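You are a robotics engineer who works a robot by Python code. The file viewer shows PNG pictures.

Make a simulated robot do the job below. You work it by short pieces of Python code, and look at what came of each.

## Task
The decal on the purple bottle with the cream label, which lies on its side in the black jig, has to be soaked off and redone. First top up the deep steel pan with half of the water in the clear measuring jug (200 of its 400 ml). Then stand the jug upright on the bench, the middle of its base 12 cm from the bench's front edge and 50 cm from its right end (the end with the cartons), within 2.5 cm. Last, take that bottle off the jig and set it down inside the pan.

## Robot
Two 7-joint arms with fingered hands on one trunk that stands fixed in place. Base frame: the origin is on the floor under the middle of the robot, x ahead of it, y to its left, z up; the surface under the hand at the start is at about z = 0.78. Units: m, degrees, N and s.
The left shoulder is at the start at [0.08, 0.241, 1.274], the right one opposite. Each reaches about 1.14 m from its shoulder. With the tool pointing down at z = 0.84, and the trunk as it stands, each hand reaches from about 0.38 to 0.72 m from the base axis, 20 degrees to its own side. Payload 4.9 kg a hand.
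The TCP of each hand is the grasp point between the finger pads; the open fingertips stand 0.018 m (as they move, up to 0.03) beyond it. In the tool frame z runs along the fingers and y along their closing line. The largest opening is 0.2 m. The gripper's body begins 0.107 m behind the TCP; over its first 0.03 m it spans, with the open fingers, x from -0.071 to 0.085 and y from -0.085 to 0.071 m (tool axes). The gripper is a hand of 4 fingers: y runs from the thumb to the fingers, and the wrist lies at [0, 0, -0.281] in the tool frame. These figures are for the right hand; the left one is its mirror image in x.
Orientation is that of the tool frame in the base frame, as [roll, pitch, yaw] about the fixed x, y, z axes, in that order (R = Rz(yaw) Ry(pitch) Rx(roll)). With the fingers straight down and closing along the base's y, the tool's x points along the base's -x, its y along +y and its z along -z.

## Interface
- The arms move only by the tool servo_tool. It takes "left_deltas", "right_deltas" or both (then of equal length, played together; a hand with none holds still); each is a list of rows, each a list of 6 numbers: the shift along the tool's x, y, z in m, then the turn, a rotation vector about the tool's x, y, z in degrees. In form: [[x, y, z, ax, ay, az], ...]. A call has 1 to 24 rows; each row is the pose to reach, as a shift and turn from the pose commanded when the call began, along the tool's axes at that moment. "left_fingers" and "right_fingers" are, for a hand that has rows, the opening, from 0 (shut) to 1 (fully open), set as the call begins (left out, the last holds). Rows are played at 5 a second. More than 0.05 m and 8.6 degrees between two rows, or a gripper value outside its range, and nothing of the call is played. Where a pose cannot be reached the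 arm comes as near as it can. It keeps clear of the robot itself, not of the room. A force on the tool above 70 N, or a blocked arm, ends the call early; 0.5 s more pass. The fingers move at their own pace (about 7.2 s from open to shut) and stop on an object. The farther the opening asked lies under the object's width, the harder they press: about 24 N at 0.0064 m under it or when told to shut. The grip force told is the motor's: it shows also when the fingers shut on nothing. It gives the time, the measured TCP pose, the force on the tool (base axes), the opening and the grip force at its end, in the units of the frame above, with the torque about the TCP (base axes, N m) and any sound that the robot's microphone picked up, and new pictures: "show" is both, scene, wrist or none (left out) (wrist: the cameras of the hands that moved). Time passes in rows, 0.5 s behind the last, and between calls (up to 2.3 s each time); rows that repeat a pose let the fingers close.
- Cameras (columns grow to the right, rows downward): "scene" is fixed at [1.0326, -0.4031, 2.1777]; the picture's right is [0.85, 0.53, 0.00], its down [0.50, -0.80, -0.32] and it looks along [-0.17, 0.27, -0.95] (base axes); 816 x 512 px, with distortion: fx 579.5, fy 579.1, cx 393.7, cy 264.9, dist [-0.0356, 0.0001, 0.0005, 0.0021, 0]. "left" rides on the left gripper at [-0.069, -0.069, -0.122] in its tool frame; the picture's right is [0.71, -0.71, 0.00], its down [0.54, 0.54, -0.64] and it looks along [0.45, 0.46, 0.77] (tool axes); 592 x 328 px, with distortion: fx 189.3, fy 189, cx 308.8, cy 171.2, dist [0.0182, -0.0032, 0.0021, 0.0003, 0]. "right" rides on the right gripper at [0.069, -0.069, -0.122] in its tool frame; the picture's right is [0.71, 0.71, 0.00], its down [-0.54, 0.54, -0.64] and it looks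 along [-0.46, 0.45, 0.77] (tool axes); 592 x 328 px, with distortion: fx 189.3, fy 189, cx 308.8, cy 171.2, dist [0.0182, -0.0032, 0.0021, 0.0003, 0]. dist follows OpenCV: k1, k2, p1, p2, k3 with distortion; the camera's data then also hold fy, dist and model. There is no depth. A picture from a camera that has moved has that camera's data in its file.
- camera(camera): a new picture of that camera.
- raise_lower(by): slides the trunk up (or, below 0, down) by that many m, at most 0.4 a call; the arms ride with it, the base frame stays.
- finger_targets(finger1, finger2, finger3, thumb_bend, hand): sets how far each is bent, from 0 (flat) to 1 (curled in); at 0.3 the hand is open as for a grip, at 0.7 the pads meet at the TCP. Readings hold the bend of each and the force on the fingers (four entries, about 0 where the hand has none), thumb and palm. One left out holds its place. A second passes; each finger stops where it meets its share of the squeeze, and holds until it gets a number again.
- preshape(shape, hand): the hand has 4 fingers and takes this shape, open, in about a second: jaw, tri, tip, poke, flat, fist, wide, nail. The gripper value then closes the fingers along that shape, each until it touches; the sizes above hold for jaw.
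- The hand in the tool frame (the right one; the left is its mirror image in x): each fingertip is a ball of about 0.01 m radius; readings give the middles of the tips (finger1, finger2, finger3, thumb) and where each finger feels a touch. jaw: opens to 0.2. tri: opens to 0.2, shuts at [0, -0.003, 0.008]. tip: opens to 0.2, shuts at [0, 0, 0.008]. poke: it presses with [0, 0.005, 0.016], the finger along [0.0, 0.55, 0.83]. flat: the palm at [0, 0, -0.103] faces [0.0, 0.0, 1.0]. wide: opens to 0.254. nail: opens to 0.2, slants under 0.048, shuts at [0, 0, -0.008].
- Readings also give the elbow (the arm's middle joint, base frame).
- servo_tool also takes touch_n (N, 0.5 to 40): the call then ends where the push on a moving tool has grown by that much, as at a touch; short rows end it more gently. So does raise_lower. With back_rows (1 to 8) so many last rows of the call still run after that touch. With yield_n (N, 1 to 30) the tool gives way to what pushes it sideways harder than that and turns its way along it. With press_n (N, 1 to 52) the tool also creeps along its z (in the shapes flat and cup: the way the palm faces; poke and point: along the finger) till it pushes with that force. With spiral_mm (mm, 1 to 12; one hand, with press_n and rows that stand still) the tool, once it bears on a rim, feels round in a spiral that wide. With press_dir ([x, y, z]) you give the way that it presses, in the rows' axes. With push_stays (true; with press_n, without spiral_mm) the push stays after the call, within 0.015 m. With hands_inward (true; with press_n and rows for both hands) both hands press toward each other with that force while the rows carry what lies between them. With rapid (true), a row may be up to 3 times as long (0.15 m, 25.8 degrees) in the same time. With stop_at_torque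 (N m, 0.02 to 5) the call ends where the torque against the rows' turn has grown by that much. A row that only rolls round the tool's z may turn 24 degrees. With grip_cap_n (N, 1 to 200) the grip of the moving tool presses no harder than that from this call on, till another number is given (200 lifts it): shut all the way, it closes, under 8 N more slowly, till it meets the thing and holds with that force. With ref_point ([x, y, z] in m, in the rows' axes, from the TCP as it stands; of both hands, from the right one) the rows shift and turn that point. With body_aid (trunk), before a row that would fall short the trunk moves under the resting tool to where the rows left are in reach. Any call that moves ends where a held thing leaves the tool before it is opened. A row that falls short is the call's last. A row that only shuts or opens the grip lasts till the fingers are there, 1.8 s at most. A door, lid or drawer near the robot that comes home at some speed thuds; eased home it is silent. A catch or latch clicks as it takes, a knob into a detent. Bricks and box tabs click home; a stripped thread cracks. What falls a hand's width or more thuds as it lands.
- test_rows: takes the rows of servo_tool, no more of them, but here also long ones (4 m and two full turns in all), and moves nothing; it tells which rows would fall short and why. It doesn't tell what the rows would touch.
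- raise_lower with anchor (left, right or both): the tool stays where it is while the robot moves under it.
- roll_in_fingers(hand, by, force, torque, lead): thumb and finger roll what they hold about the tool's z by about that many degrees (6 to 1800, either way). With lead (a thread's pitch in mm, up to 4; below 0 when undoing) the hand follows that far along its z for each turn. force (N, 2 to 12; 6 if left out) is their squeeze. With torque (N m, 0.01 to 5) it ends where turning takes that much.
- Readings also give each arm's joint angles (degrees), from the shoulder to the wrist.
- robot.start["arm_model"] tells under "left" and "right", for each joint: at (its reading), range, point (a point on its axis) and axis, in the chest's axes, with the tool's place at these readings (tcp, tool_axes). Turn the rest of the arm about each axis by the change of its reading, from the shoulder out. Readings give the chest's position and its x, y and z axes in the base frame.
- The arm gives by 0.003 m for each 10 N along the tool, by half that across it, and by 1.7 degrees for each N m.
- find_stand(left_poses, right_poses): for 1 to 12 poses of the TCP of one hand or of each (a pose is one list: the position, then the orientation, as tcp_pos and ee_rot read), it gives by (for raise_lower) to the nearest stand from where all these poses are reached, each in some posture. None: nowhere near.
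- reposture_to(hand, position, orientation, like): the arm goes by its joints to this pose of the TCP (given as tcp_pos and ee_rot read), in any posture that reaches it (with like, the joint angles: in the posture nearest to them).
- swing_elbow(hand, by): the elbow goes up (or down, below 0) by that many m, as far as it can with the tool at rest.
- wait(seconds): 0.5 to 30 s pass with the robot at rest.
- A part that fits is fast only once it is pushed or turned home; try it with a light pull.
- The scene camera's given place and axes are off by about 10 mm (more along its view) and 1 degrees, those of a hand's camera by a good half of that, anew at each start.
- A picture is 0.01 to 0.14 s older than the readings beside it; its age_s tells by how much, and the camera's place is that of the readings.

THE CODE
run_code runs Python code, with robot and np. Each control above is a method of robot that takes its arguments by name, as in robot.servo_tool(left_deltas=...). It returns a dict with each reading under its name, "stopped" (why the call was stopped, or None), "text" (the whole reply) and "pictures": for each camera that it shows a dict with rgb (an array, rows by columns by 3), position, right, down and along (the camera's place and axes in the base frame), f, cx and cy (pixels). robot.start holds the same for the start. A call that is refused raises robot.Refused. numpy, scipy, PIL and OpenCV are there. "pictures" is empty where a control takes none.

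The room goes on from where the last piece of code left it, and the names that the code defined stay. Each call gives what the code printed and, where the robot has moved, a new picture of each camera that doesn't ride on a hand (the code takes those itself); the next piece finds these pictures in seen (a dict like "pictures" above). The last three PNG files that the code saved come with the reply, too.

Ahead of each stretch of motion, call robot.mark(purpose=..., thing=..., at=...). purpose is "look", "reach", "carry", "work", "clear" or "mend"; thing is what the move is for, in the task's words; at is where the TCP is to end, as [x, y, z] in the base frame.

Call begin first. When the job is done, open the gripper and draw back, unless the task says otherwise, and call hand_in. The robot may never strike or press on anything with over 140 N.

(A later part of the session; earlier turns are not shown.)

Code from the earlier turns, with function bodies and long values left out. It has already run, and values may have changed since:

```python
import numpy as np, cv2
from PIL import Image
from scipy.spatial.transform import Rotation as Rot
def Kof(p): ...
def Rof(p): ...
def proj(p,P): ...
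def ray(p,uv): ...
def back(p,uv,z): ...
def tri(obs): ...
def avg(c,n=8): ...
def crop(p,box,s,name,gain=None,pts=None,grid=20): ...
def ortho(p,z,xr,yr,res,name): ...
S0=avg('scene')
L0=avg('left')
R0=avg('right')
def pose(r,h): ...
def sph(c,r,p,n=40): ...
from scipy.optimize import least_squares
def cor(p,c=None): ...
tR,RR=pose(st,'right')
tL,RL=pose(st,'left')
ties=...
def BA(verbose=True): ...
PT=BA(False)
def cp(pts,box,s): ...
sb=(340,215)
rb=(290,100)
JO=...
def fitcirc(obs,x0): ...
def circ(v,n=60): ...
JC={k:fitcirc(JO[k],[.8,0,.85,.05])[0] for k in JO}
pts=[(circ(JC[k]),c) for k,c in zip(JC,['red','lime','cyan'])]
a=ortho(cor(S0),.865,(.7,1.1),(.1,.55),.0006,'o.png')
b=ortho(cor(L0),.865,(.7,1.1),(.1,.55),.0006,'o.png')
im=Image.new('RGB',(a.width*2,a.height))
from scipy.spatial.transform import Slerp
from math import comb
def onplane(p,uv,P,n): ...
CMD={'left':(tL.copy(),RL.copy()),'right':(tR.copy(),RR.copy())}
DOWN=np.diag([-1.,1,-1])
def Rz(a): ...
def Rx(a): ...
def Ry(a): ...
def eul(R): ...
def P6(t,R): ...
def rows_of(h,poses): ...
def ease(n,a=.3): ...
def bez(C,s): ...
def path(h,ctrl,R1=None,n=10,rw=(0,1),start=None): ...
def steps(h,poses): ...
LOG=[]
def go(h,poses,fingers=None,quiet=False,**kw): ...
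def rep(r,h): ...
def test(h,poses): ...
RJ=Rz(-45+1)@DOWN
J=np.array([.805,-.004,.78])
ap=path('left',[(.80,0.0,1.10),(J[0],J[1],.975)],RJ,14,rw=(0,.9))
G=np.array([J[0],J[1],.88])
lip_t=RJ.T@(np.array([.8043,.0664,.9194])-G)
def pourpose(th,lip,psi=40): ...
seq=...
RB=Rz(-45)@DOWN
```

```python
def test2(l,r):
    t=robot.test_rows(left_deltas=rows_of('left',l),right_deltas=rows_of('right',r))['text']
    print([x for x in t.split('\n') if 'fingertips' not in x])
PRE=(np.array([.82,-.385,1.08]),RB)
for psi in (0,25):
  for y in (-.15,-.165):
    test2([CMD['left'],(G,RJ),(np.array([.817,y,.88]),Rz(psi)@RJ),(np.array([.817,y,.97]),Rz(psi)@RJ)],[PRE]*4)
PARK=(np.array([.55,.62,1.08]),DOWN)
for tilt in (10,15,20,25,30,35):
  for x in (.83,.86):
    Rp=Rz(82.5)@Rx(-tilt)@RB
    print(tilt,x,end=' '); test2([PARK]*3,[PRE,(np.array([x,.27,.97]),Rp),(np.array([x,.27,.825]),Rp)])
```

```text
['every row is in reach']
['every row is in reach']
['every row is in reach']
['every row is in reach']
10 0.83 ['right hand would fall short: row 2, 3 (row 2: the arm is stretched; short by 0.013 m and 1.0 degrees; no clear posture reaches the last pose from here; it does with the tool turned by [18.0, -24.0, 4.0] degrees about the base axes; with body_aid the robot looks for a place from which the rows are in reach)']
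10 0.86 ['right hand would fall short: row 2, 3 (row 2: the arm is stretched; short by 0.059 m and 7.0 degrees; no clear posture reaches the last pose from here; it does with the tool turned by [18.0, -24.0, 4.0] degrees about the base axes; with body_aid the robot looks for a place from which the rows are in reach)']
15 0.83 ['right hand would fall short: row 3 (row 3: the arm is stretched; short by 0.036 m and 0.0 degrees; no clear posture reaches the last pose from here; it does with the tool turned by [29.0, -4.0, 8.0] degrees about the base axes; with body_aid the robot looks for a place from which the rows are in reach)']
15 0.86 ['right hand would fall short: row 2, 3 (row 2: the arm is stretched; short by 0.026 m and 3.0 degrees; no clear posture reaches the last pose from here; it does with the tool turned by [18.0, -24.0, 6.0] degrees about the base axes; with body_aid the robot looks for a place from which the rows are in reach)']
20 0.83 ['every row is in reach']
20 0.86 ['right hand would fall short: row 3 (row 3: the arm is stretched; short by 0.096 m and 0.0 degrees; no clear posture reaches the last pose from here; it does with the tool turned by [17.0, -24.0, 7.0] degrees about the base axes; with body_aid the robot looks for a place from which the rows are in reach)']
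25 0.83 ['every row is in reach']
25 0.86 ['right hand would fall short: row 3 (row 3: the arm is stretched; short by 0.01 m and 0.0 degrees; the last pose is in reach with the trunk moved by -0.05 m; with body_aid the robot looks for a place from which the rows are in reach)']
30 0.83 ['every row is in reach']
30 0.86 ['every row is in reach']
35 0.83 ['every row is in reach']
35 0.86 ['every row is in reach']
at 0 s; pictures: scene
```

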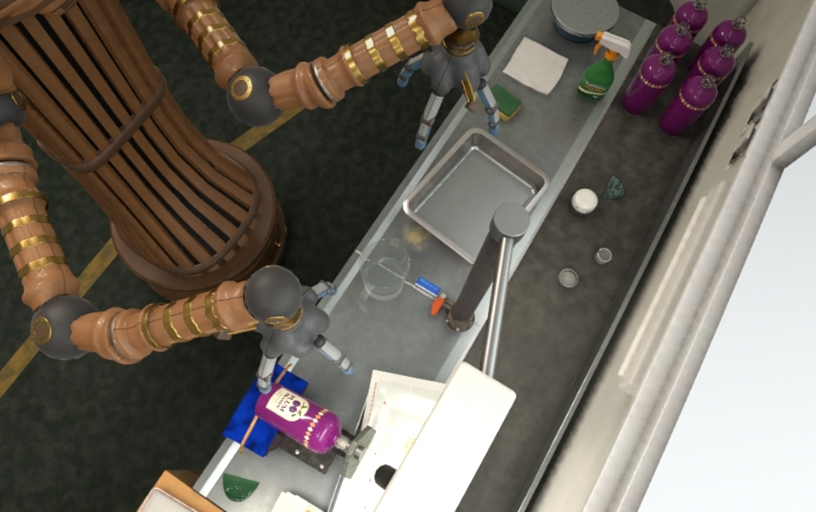

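```python
G=np.array([J[0],J[1],.868])
robot.mark(purpose='reach',thing='clear measuring jug',at=G.tolist())
r=go('left',ap,fingers=0.78)
def shot(c,n=4):
    p=avg(c,n); p['cam']=c; return p
L1=shot('left');R1=shot('right');S1=shot('scene')
crop(cor(L1),(0,0,592,328),3,'a.png',pts=pts)
crop(cor(R1),(200,60,520,328),4,'b.png')
```

```text
stopped: None
time_s: 3.9
left_tcp_pos: [0.8033, -0.0007, 0.977]
left_ee_rot: [180.0, 0.3, 136.1]
left_contact_force: [-0.7, -0.3, 0.3]
left_wrist_torque: [0.02, -0.01, 0.03]
left_width: 0.1514
left_grasp_force: 0.1
left_shape: jaw
left_bend: [0.39, 0.39, 0.39, 0.4]
left_finger forces: [0.1, 0.0, 0.0, 0.0, 0.0, 0.0]
left_fingertips: [[-0.0866, -0.0005, 0.0081], [-0.0007, 0.0876, 0.008], [0.0873, -0.0002, 0.008], [0.0003, -0.0868, 0.0075]]
left_joint angles: [-51.6, 86.9, 86.8, 69.4, -85.5, -91.5, 28.5]
left_elbow: [0.3917, -0.0845, 1.2492]
left joints allow a turn about the tool's z of: [200.0, -140.0]
trunk travel left (down, up): [-0.292, 0.548]
chest position: [0.008, -0.0028, 1.2726]
at 4 s; pictures: scene, a.png, b.png
```

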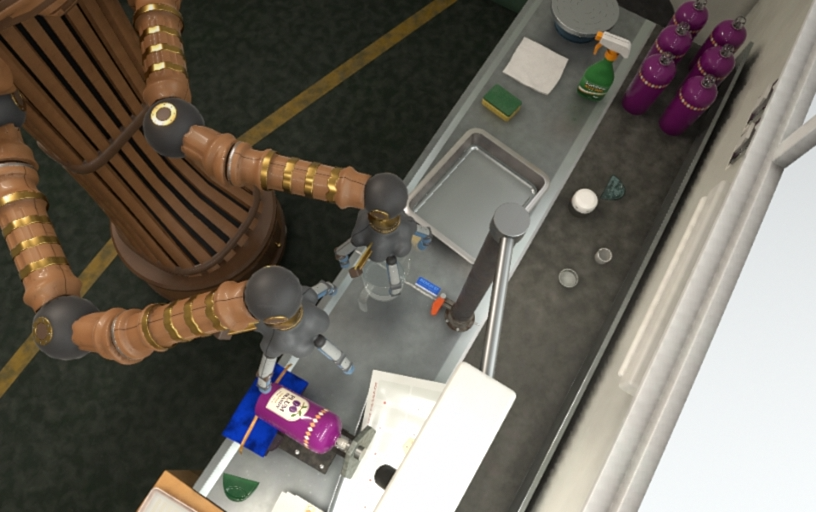

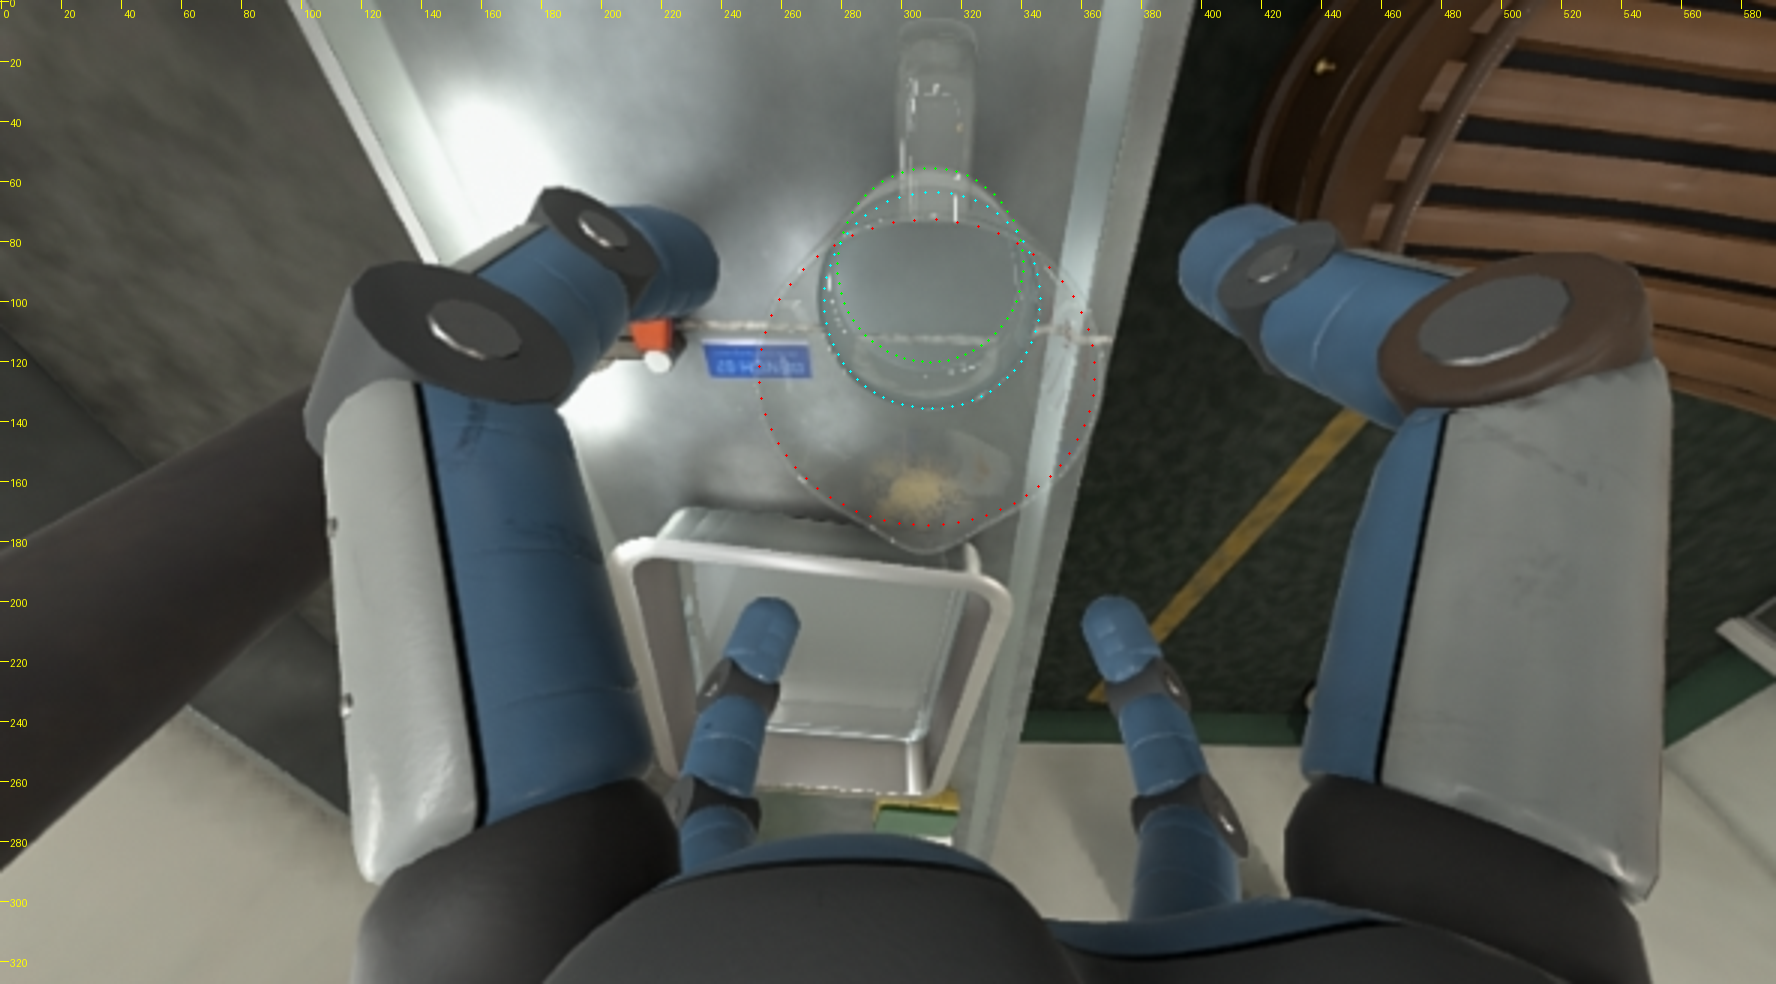

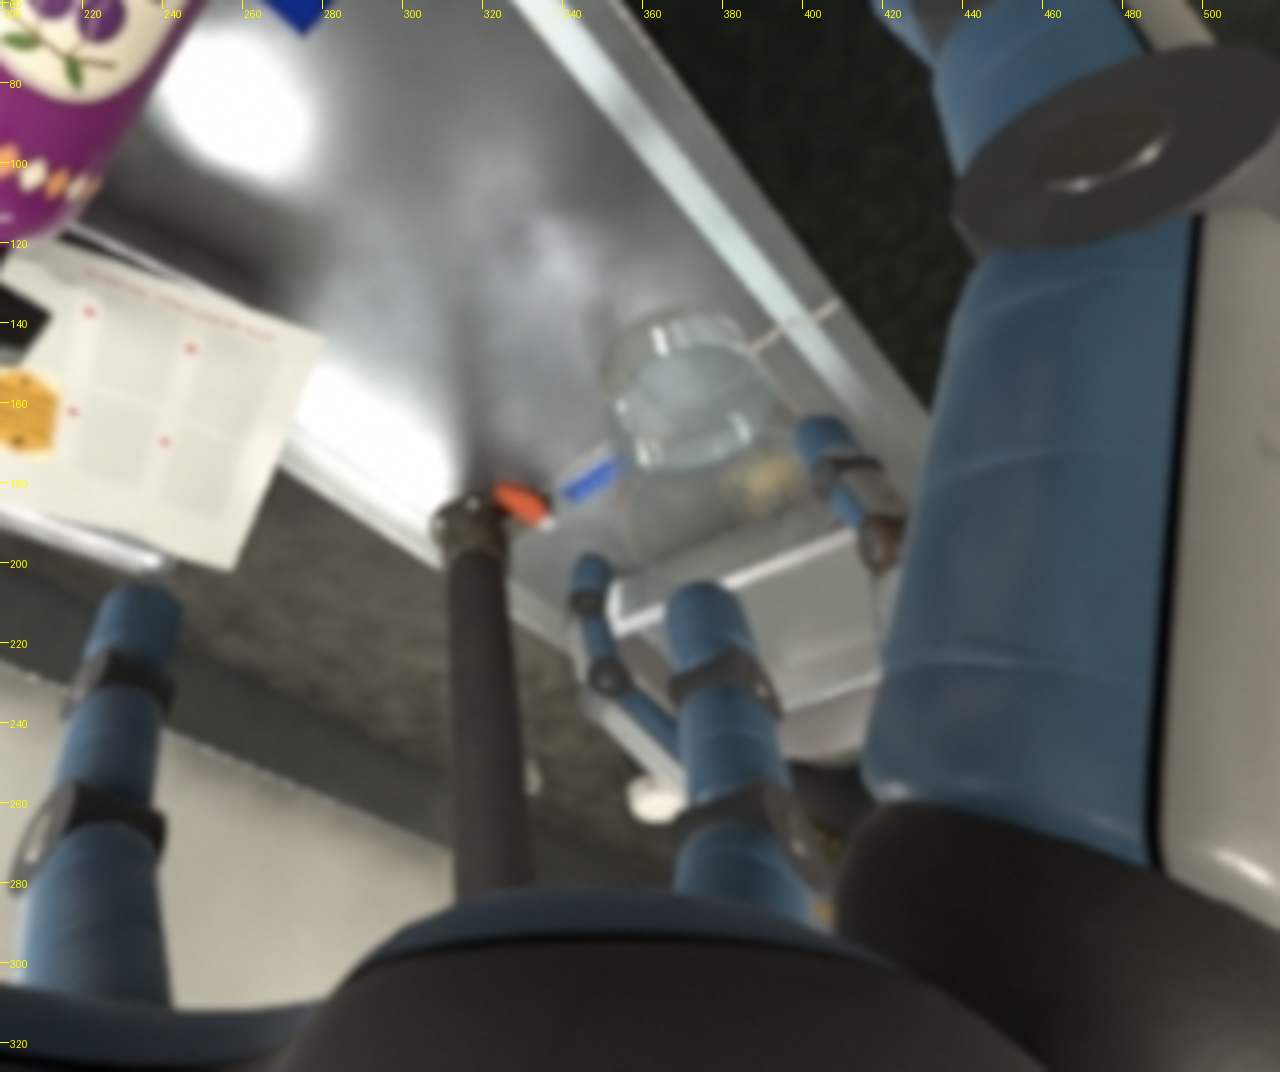

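```python
L1=shot('left',10)
def tool_from_cam(p):
    p0={'left':L0,'right':R0}[p['cam']]; t0,R_0={'left':(tL,RL),'right':(tR,RR)}[p['cam']]
    A=Rof(p).T@Rof(p0); return p['position']+A@(t0-p0['position']),A@R_0
print(tool_from_cam(L1)[0],eul(tool_from_cam(L1)[1]))
crop(cor(L1),(235,40,385,195),7,'a.png',gain=(90,190),grid=10)
crop(cor(L1),(185,150,355,290),7,'b.png',grid=10)
```

```text
[ 0.8018 -0.002   0.9748] [-179.8822    0.0142  136.1146]
at 4 s; pictures: a.png, b.png
```

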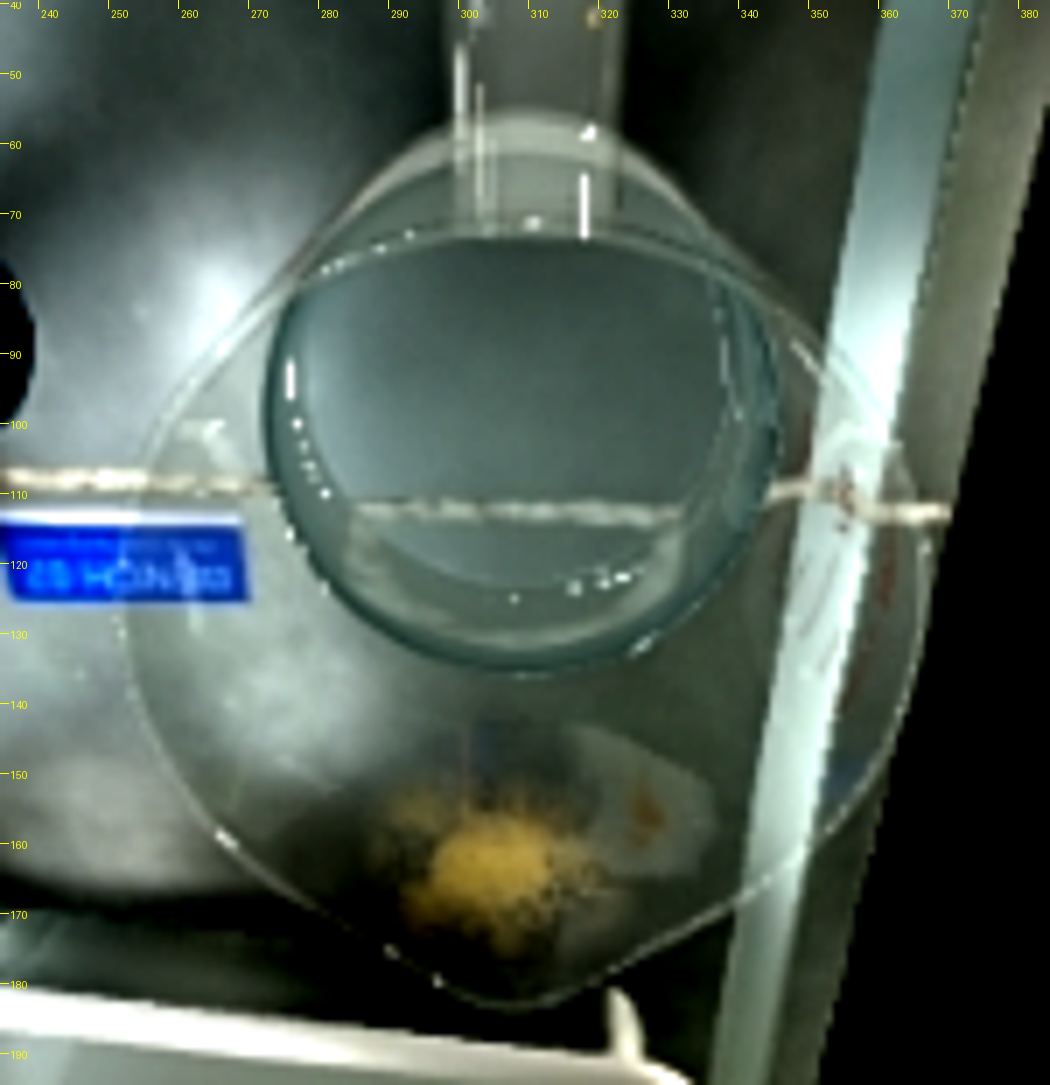

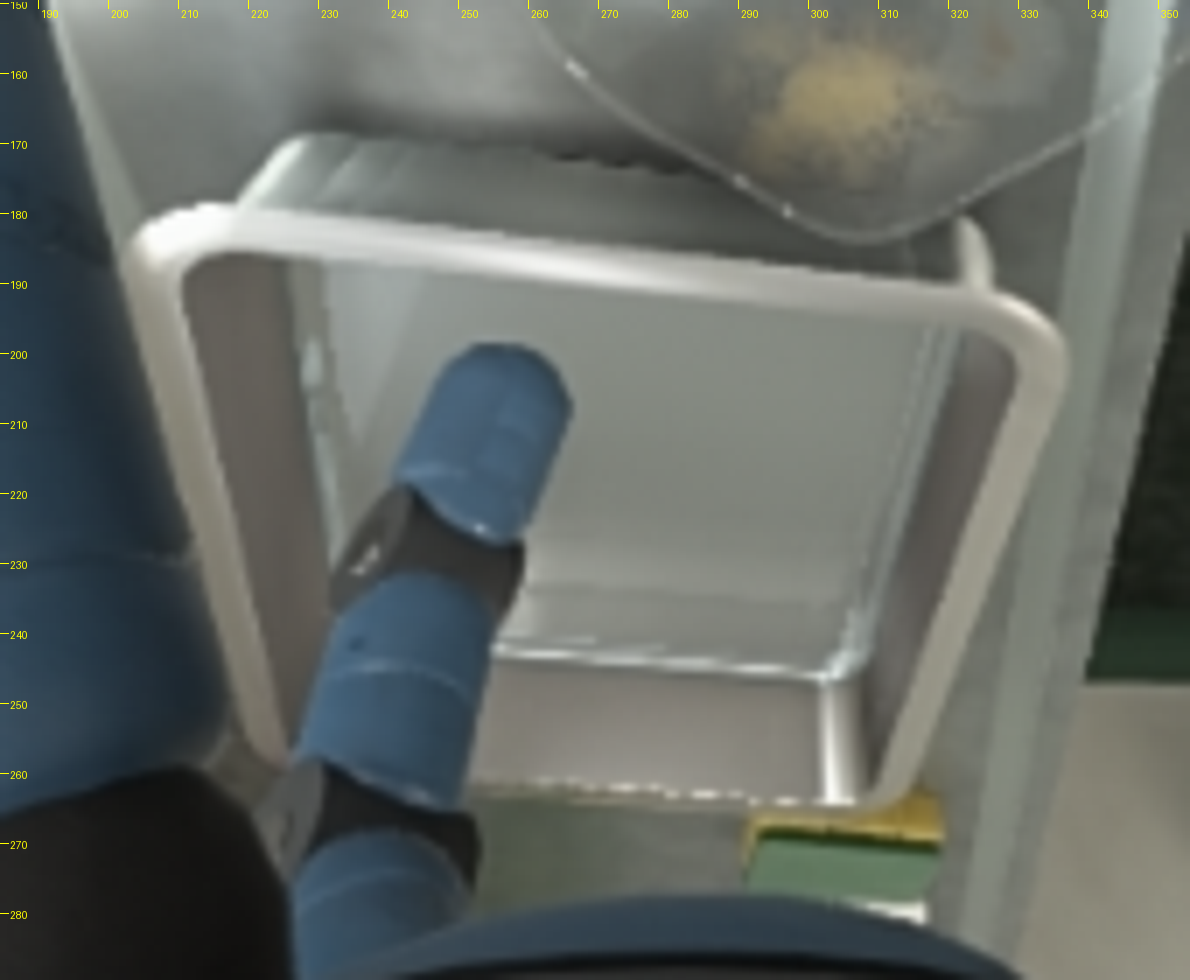

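```python
lb=(235,40)
ties['weld'].append((L1,(370,112.7))); ties['piv'].append((L1,(218.8,119.8))); ties['stain'].append((L1,(305,163.3)))
PT=BA(False)
JO['rim'].append((L1,cp([(530,230),(410,240),(325,272),(195,385),(145,470),(124,630),(150,740),(700,260),(800,345),(885,440),(926,560),(905,700),(860,790)],lb,7)))
JO['water'].append((L1,cp([(525,155),(265,410),(290,535),(325,590),(420,655),(525,675),(642,647),(740,550),(778,420),(760,320),(285,310)],lb,7)))
JO['base'].append((L1,cp([(525,112),(440,133),(610,133)],lb,7)))
for k in JO: print(k,fitcirc(JO[k],[.8,0,.85,.05]))
JC={k:fitcirc(JO[k],[.8,0,.85,.05])[0] for k in JO}
sp=back(cor(L1),cp([(225,838),(310,905),(390,952),(437,981),(475,1000),(512,1005),(550,1000),(610,972),(700,922),(770,880)],lb,7),JC['rim'][2])-JC['rim'][:3]
print(np.c_[np.degrees(np.arctan2(sp[:,1],sp[:,0])),np.linalg.norm(sp,axis=1)])
print(tri([(cor(L1),cp([(512,1005)],lb,7)[0]),(cor(S0),cp([(540,215)],sb,9)[0])]))
# pan outer rim
pb=(185,150)
PO=[(L1,cp([(330,213),(600,243),(900,278),(1040,460),(960,670),(160,380),(220,630)],pb,7)),
(S0,cp([(200,720),(350,555),(680,565),(780,640),(790,790),(250,965),(400,1073)],(380,40),5)),
(L0,cp([(520,385),(580,445),(800,405),(1000,247),(1085,20)],(90,0),4))]
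def rrect(P,v):
    q=(P[:,:2]-v[:2])@Rz(v[5])[:2,:2]; return np.max(np.abs(q)-v[3:5],axis=1)
s=least_squares(lambda v:np.concatenate([rrect(back(cor(p),uv,v[2]),v) for p,uv in PO]),[.89,.295,.875,.128,.157,-7],x_scale=[.01]*5+[1]); PAN=s.x; print('pan',PAN,s.fun.std())
print('pan floor edge',(back(cor(L1),cp([(400,140),(650,168)],pb,7),.78)[:,:2]-PAN[:2])@Rz(PAN[5])[:2,:2])
print('water corner',tri([(cor(L1),(304,246.3)),(cor(S0),(474,147.5)),(cor(L0),(256,104.5))]))
```

```text
scene [ 0.0119 -0.0073  0.0049] [-0.7287 -1.3004 -0.1042]
left [-0.0044 -0.0035 -0.0034] [ 0.0339 -0.3038 -0.2348]
right [0.0021 0.003  0.0011] [ 0.0234 -0.5244 -0.3275]
rim (array([ 0.8063, -0.0053,  0.9221,  0.0583]), np.float64(0.0010262066176729401))
base (array([ 0.8046, -0.0045,  0.7812,  0.0499]), np.float64(0.0007036271690079568))
water (array([ 0.8048, -0.0023,  0.8298,  0.0517]), np.float64(0.001189964371434284))
[[ 35.0405   0.0583]
 [ 53.6857   0.059 ]
 [ 69.5167   0.0621]
 [ 78.2195   0.0664]
 [ 84.4888   0.0699]
 [ 90.051    0.0707]
 [ 95.7511   0.0697]
 [105.7068   0.0648]
 [122.7799   0.0599]
 [136.6235   0.0596]]
(array([0.8057, 0.0652, 0.9227]), [array([0.4, 0.2]), array([0.2, 0.2])])
pan [ 0.8915  0.3052  0.8435  0.1303  0.1612 -8.1355] 0.001488993126279418
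pan floor edge [[ 0.0764 -0.1342]
 [-0.0006 -0.1346]]
water corner (array([0.8137, 0.4472, 0.7995]), [array([-0.6, -0.2]), array([-0.4, -0.4]), array([0.1, 0.1])])
at 4 s; pictures: none, as the robot has not moved
```

```python
def sync(h):
    CMD[h]=tool_from_cam(shot(h,1)); return CMD[h]
sync('left')
J=np.array([.8055,-.0045,.78]); RJ=Rz(-45)@DOWN; G=np.array([J[0],J[1],.870])
robot.mark(purpose='reach',thing='clear measuring jug',at=G.tolist())
r=go('left',path('left',[(G[0],G[1],.94),G],RJ,7,rw=(0,.5)),fingers=0.71)
if not r['stopped']:
    r=go('left',[CMD['left']],fingers=0.0)
L2=shot('left',8);R2=shot('right')
print(tool_from_cam(L2)[0],eul(tool_from_cam(L2)[1]))
pts=[(circ(JC[k]),c) for k,c in zip(JC,['red','lime','cyan'])]
crop(cor(L2),(0,0,592,328),3,'a.png',pts=pts)
crop(cor(R2),(290,100,450,260),6,'b.png')
```

```text
stopped: None
time_s: 5.8
left_tcp_pos: [0.8064, -0.0041, 0.87]
left_ee_rot: [179.7, -0.1, 135.0]
left_contact_force: [0.5, 0.0, 0.4]
left_wrist_torque: [-0.02, 0.02, -0.01]
left_width: 0.1405
left_grasp_force: 0.1
left_shape: jaw
left_bend: [0.42, 0.42, 0.42, 0.42]
left_finger forces: [0.0, 0.0, 0.1, 0.0, 0.1, 0.1]
left_fingertips: [[-0.0795, -0.0006, 0.0082], [0.0002, 0.0794, 0.0079], [0.0808, 0.0007, 0.0083], [-0.0002, -0.0812, 0.0078]]
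left_joint angles: [-50.5, 80.0, 90.8, 65.3, -81.3, -84.5, 29.6]
left_elbow: [0.3896, -0.0734, 1.1953]
left joints allow a turn about the tool's z of: [200.0, -140.0]
trunk travel left (down, up): [-0.292, 0.548]
chest position: [0.007, -0.0012, 1.2751]
stopped: None
time_s: 8.2
left_tcp_pos: [0.8076, -0.006, 0.8696]
left_ee_rot: [179.6, -0.1, 134.7]
left_contact_force: [0.4, 0.1, 0.9]
left_mean force: [-0.22, 0.04, 0.01]
left_wrist_torque: [-0.02, 0.01, 0.02]
left_width: 0.1051
left_grasp_force: 23.9
left_shape: jaw
left_bend: [0.49, 0.49, 0.5, 0.49]
left_finger forces: [21.4, 21.1, 20.8, 0.1, 21.1, 0.0]
left_fingertips: [[-0.0641, -0.0004, 0.0081], [-0.0004, 0.0619, 0.0078], [0.0607, -0.0003, 0.0083], [0.0003, -0.0624, 0.0082]]
left_touch: [[-0.0575, 0.0017, 0.0064], [-0.0002, 0.0562, 0.0071], [0.0549, 0.0, 0.0069], [-0.0012, -0.0552, 0.0072]]
left_joint angles: [-50.4, 80.0, 90.8, 65.2, -81.3, -84.5, 29.6]
left_elbow: [0.3921, -0.0744, 1.1956]
left joints allow a turn about the tool's z of: [200.0, -140.0]
trunk travel left (down, up): [-0.292, 0.548]
chest position: [0.0073, -0.0012, 1.275]
[ 0.8063 -0.0051  0.8687] [179.6116  -0.2873 134.9121]
at 8 s; pictures: scene, a.png, b.png
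```

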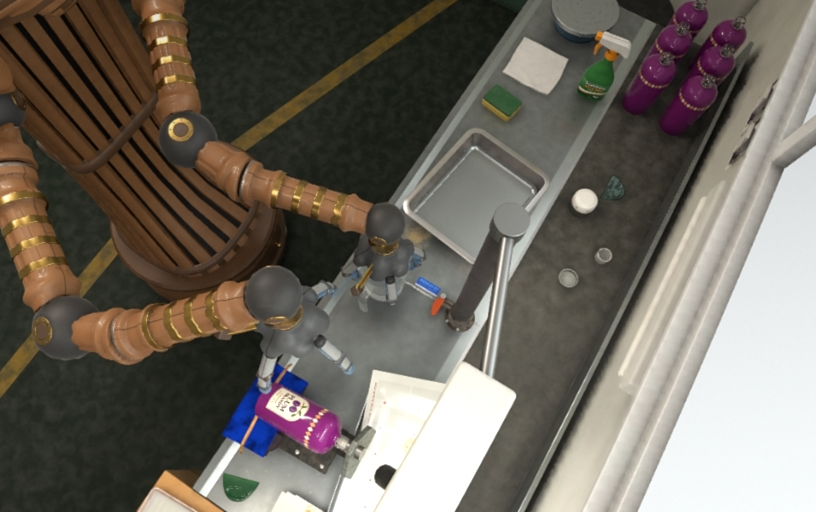

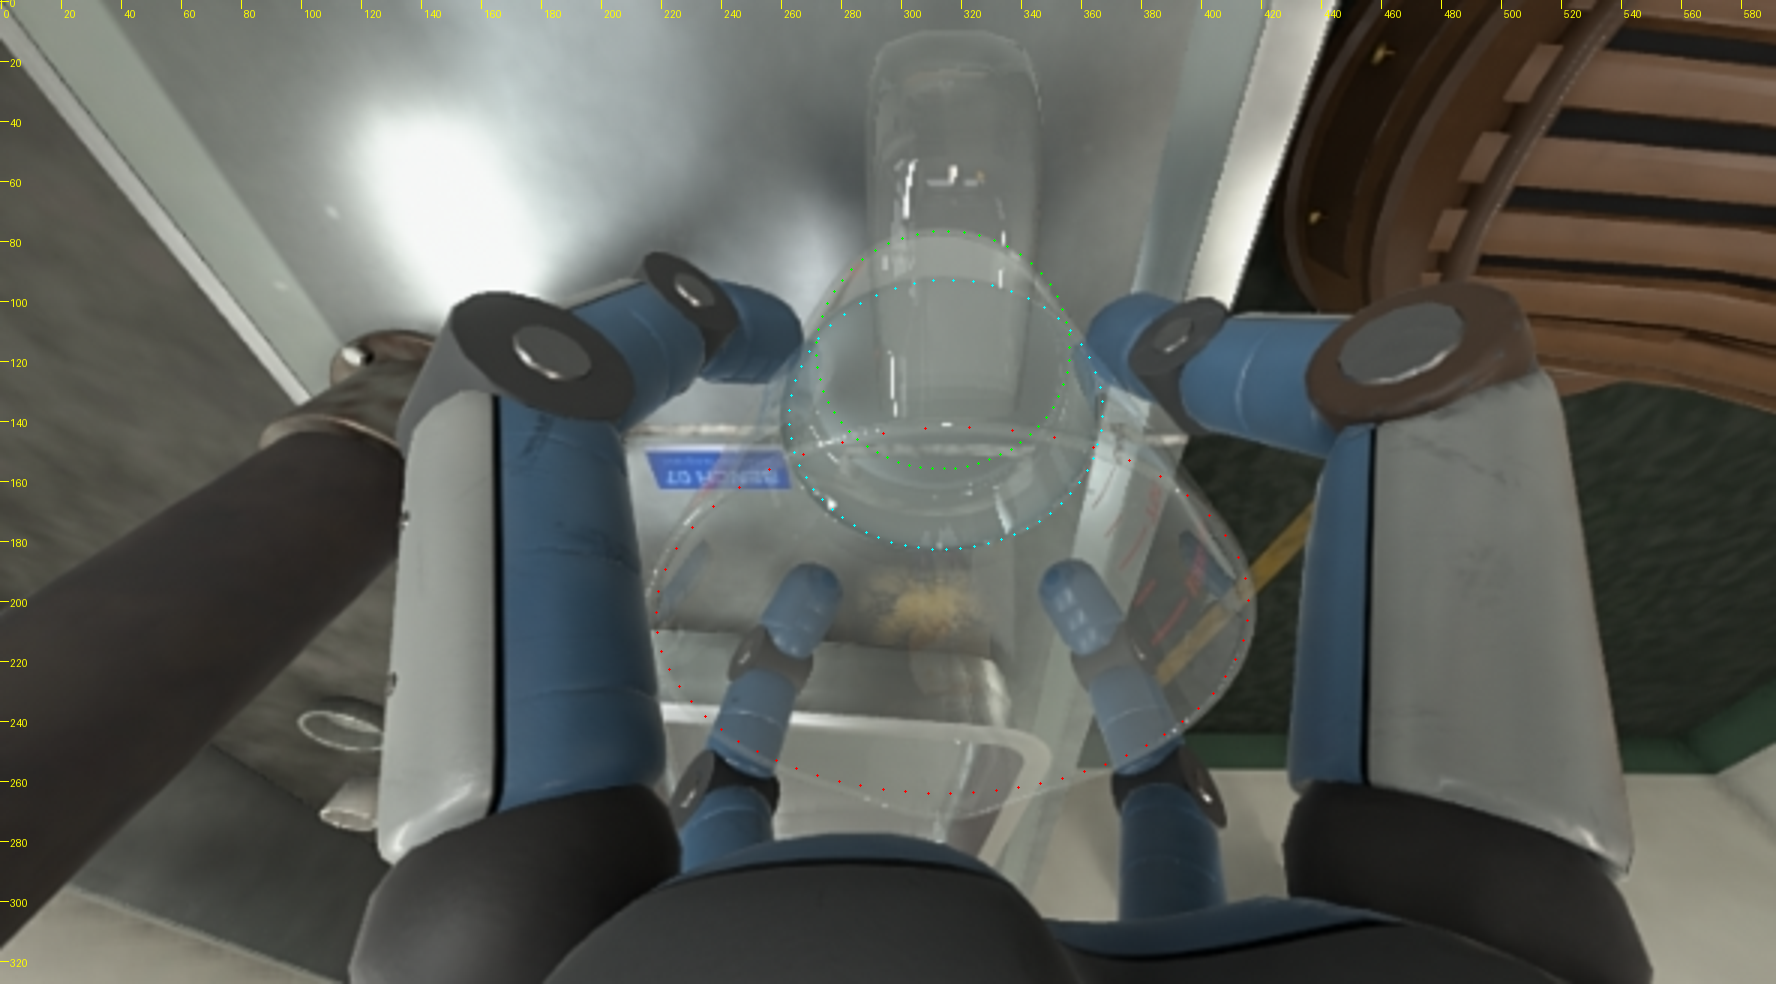

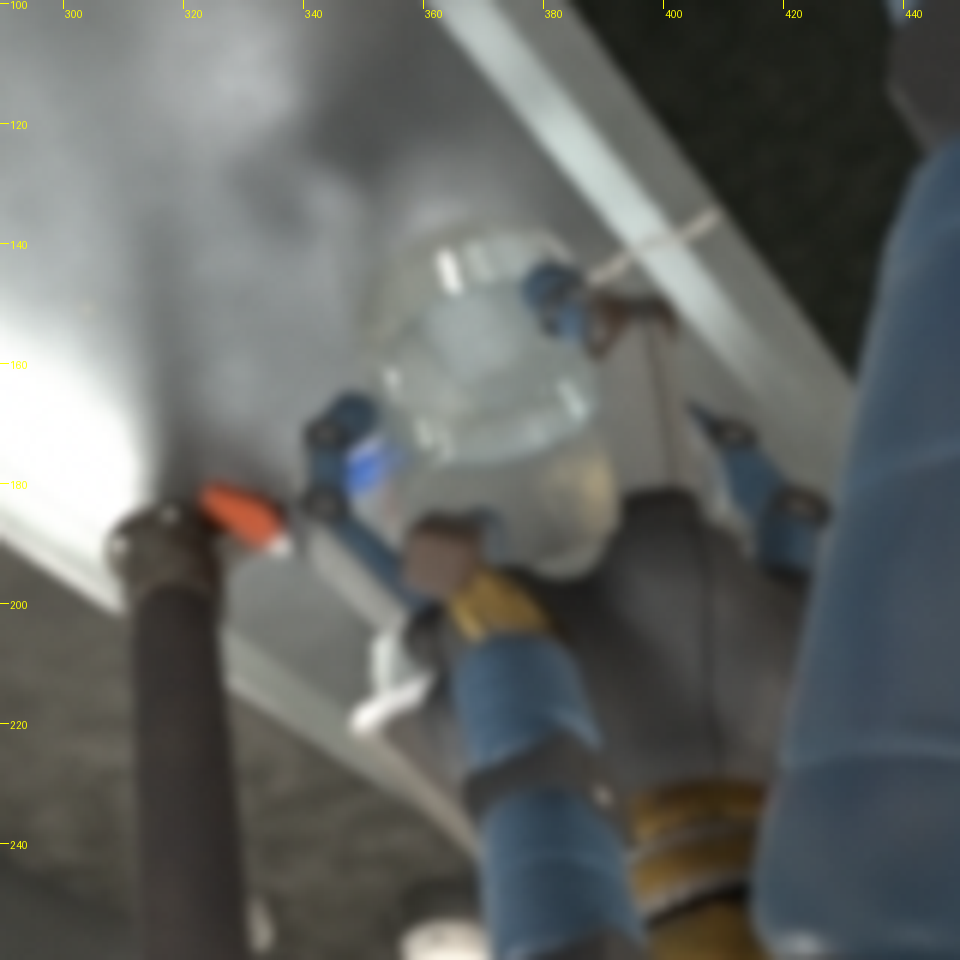

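```python
tG,RG=tool_from_cam(L2)
def jug2w(P,t,R): return t+((np.atleast_2d(P)+J-tG)@RG)@R.T
H=.142
def rin(z,phi,spout=True):
    r=.0485+(.0578-.0485)*(z-.003)/(H-.003)
    if spout: r=r+.012*np.exp(-(phi/np.radians(19))**2)*np.clip((z-(H-.035))/.035,0,1)**2
    return r
g=np.mgrid[-.06:.06:.001,-.06:.072:.001,.003:H:.001].reshape(3,-1).T+.0005
g=g+np.random.uniform(-.0005,.0005,g.shape)
VOX=g[np.hypot(g[:,0],g[:,1])<rin(g[:,2],np.arctan2(g[:,0],g[:,1]))]
print('cap',len(VOX)/1000,'level 400',np.sort(VOX[:,2])[400000],'level 200',np.sort(VOX[:,2])[200000])
for th in range(48,82,2):
    up=np.array([0,-np.sin(np.radians(th)),np.cos(np.radians(th))]); hgt=VOX@up
    zz=np.linspace(.003,H,100); crest=np.max(np.c_[0*zz,rin(zz,0),zz]@up)
    print(th,[(hgt<x).sum()//1000 for x in (np.array([0,.0698,H])@up,crest,np.array([0,.0578,H])@up)])
lip_t=RG.T@(J+[0,.0705,H]-tG)
LIP=np.array([.875,.315,.93]); PSI=25
def pourpose(th,lip,psi=PSI): R=Rz(psi)@Rx(-th)@RJ; return (np.array(lip)-R@lip_t,R)
tE,RE=pourpose(45,[.875,.315,.95])
carry=[]
for s_ in ease(22,.35):
    t=bez([G,G+[0,0,.11],G+[.02,.10,.16],tE+[0,-.08,.04],tE],s_); w=np.clip((s_-.45)/.55,0,1)**1.5; w2=np.clip((s_-.15)/.85,0,1)
    carry.append((t,Rz(PSI*w2)@Rx(-45*w)@RJ))
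print(steps('left',carry),tE); test('left',carry)
B=circ([0,0,0,.05])
for t,R in carry[::2]:
    W=jug2w(B,t,R); print(t,W[:,2].min().round(3),W[:,1].max().round(3))
```

```text
cap 1241.666 level 400 0.05351716789880862 level 200 0.029107498410500605
48 [np.int64(514), np.int64(514), np.int64(636)]
50 [np.int64(467), np.int64(467), np.int64(597)]
52 [np.int64(419), np.int64(419), np.int64(555)]
54 [np.int64(372), np.int64(372), np.int64(510)]
56 [np.int64(326), np.int64(328), np.int64(464)]
58 [np.int64(283), np.int64(287), np.int64(420)]
60 [np.int64(242), np.int64(249), np.int64(376)]
62 [np.int64(203), np.int64(215), np.int64(334)]
64 [np.int64(167), np.int64(183), np.int64(294)]
66 [np.int64(134), np.int64(155), np.int64(255)]
68 [np.int64(105), np.int64(129), np.int64(219)]
70 [np.int64(78), np.int64(106), np.int64(184)]
72 [np.int64(54), np.int64(85), np.int64(152)]
74 [np.int64(34), np.int64(66), np.int64(122)]
76 [np.int64(18), np.int64(50), np.int64(94)]
78 [np.int64(6), np.int64(35), np.int64(69)]
80 [np.int64(0), np.int64(23), np.int64(46)]
(np.float64(0.020757055171029506), np.float64(5.8198013773871375)) [0.9129 0.2357 0.9633]
every row is in reach
left fingertips at the last pose, as now bent (base frame): [[0.972, 0.22, 0.992], [0.944, 0.277, 0.929], [0.865, 0.24, 0.929], [0.89, 0.184, 0.991]]
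[ 0.8055 -0.0045  0.8728] 0.784 0.045
[ 0.8059 -0.0028  0.8929] 0.804 0.047
[0.8084 0.0062 0.9254] 0.836 0.056
[0.8158 0.0265 0.9585] 0.869 0.076
[0.8288 0.0553 0.983 ] 0.894 0.105
[0.8467 0.0883 0.9967] 0.907 0.136
[0.8674 0.1231 1.0003] 0.905 0.16
[0.8881 0.1586 0.9951] 0.895 0.18
[0.904  0.1921 0.9837] 0.882 0.196
[0.9114 0.2188 0.9716] 0.871 0.208
[0.9129 0.2338 0.9642] 0.866 0.216
at 8 s; pictures: scene
```

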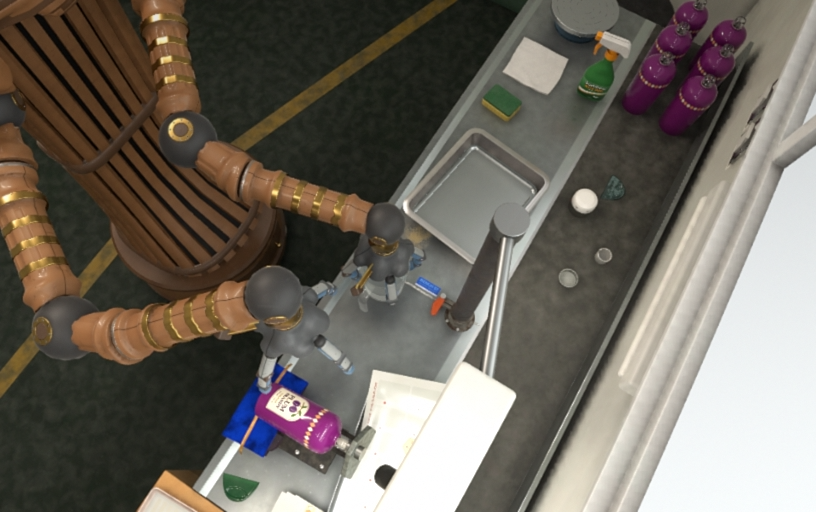

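```python
robot.mark(purpose='carry',thing='clear measuring jug',at=tE.tolist())
r=go('left',carry)
w=robot.wait(seconds=3); rep(w,'left')
L3=shot('left',8);R3=shot('right')
t3,R3_=tool_from_cam(L3); print(t3,eul(R3_))
def jpts(p):
    t,R=tool_from_cam(p); return [(jug2w(circ(JC[k])-J,t,R),c) for k,c in (('rim','red'),('base','lime'))]
def tilt(p):
    t,R=tool_from_cam(p); return np.degrees(np.arccos((R@RG.T)[2,2]))
def waterline(p,V):
    t,R=tool_from_cam(p); up=(R@RG.T)[2]; lev=np.partition(VOX@up,int(V*1000))[int(V*1000)]; out=[]
    zz=np.linspace(.003,H,400)
    for phi in np.linspace(-np.pi,np.pi,120):
        rr=rin(zz,phi); P=np.c_[rr*np.sin(phi),rr*np.cos(phi),zz]; d=P@up-lev
        i=np.where(d[:-1]*d[1:]<=0)[0]
        out+=list(P[i])
    return jug2w(np.array(out),t,R)
print('tilt',tilt(L3))
crop(cor(L3),(170,50,460,300),5,'a.png',pts=jpts(L3)+[(waterline(L3,400),'cyan')],gain=(50,210))
crop(cor(R3),(290,140,450,300),6,'b.png')
```

```text
stopped: None
time_s: 13.1
left_tcp_pos: [0.9148, 0.2357, 0.9667]
left_ee_rot: [-145.3, 30.1, 169.4]
left_contact_force: [0.5, -1.0, -4.2]
left_wrist_torque: [0.19, 0.1, 0.02]
left_width: 0.1048
left_grasp_force: 24.4
left_shape: jaw
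left_bend: [0.49, 0.49, 0.5, 0.49]
left_finger forces: [22.2, 23.4, 20.6, 0.0, 21.1, 0.1]
left_fingertips: [[-0.0641, -0.0004, 0.0081], [-0.0004, 0.0634, 0.0078], [0.0607, -0.0003, 0.0083], [0.0003, -0.0613, 0.0072]]
left_touch: [[-0.0572, 0.0015, 0.0071], [-0.0008, 0.0563, 0.0072], [0.0543, -0.0005, 0.0071], [-0.001, -0.0551, 0.007]]
left_joint angles: [-16.7, 91.6, 107.2, 65.0, -57.7, -93.8, 18.4]
left_elbow: [0.519, 0.1502, 1.2723]
left joints allow a turn about the tool's z of: [230.0, -150.0]
trunk travel left (down, up): [-0.292, 0.548]
chest position: [0.009, -0.0013, 1.2722]
stopped: None
time_s: 16.4
left_tcp_pos: [0.9145, 0.2356, 0.9669]
left_ee_rot: [-145.2, 30.2, 169.5]
left_contact_force: [0.1, 0.4, -5.8]
left_mean force: [0.0, -0.13, -5.53]
left_wrist_torque: [0.11, 0.08, -0.03]
left_width: 0.1047
left_grasp_force: 23.5
left_shape: jaw
left_bend: [0.49, 0.49, 0.5, 0.49]
left_finger forces: [23.0, 23.8, 20.2, 0.1, 21.3, 0.0]
left_fingertips: [[-0.0641, -0.0004, 0.0081], [-0.0004, 0.0634, 0.0078], [0.0607, -0.0003, 0.0083], [0.0003, -0.0613, 0.0072]]
left_touch: [[-0.058, 0.0006, 0.0067], [-0.0012, 0.0566, 0.0069], [0.0546, -0.0003, 0.0076], [-0.0011, -0.0552, 0.0074]]
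left_joint angles: [-16.6, 91.5, 107.3, 65.0, -57.6, -93.8, 18.4]
left_elbow: [0.5198, 0.155, 1.2694]
trunk travel left (down, up): [-0.292, 0.548]
chest position: [0.0091, -0.0012, 1.2722]
[0.9168 0.2329 0.9657] [-145.1545   30.0311  169.3061]
tilt 45.20011941538132
at 16 s; pictures: scene, a.png, b.png
```

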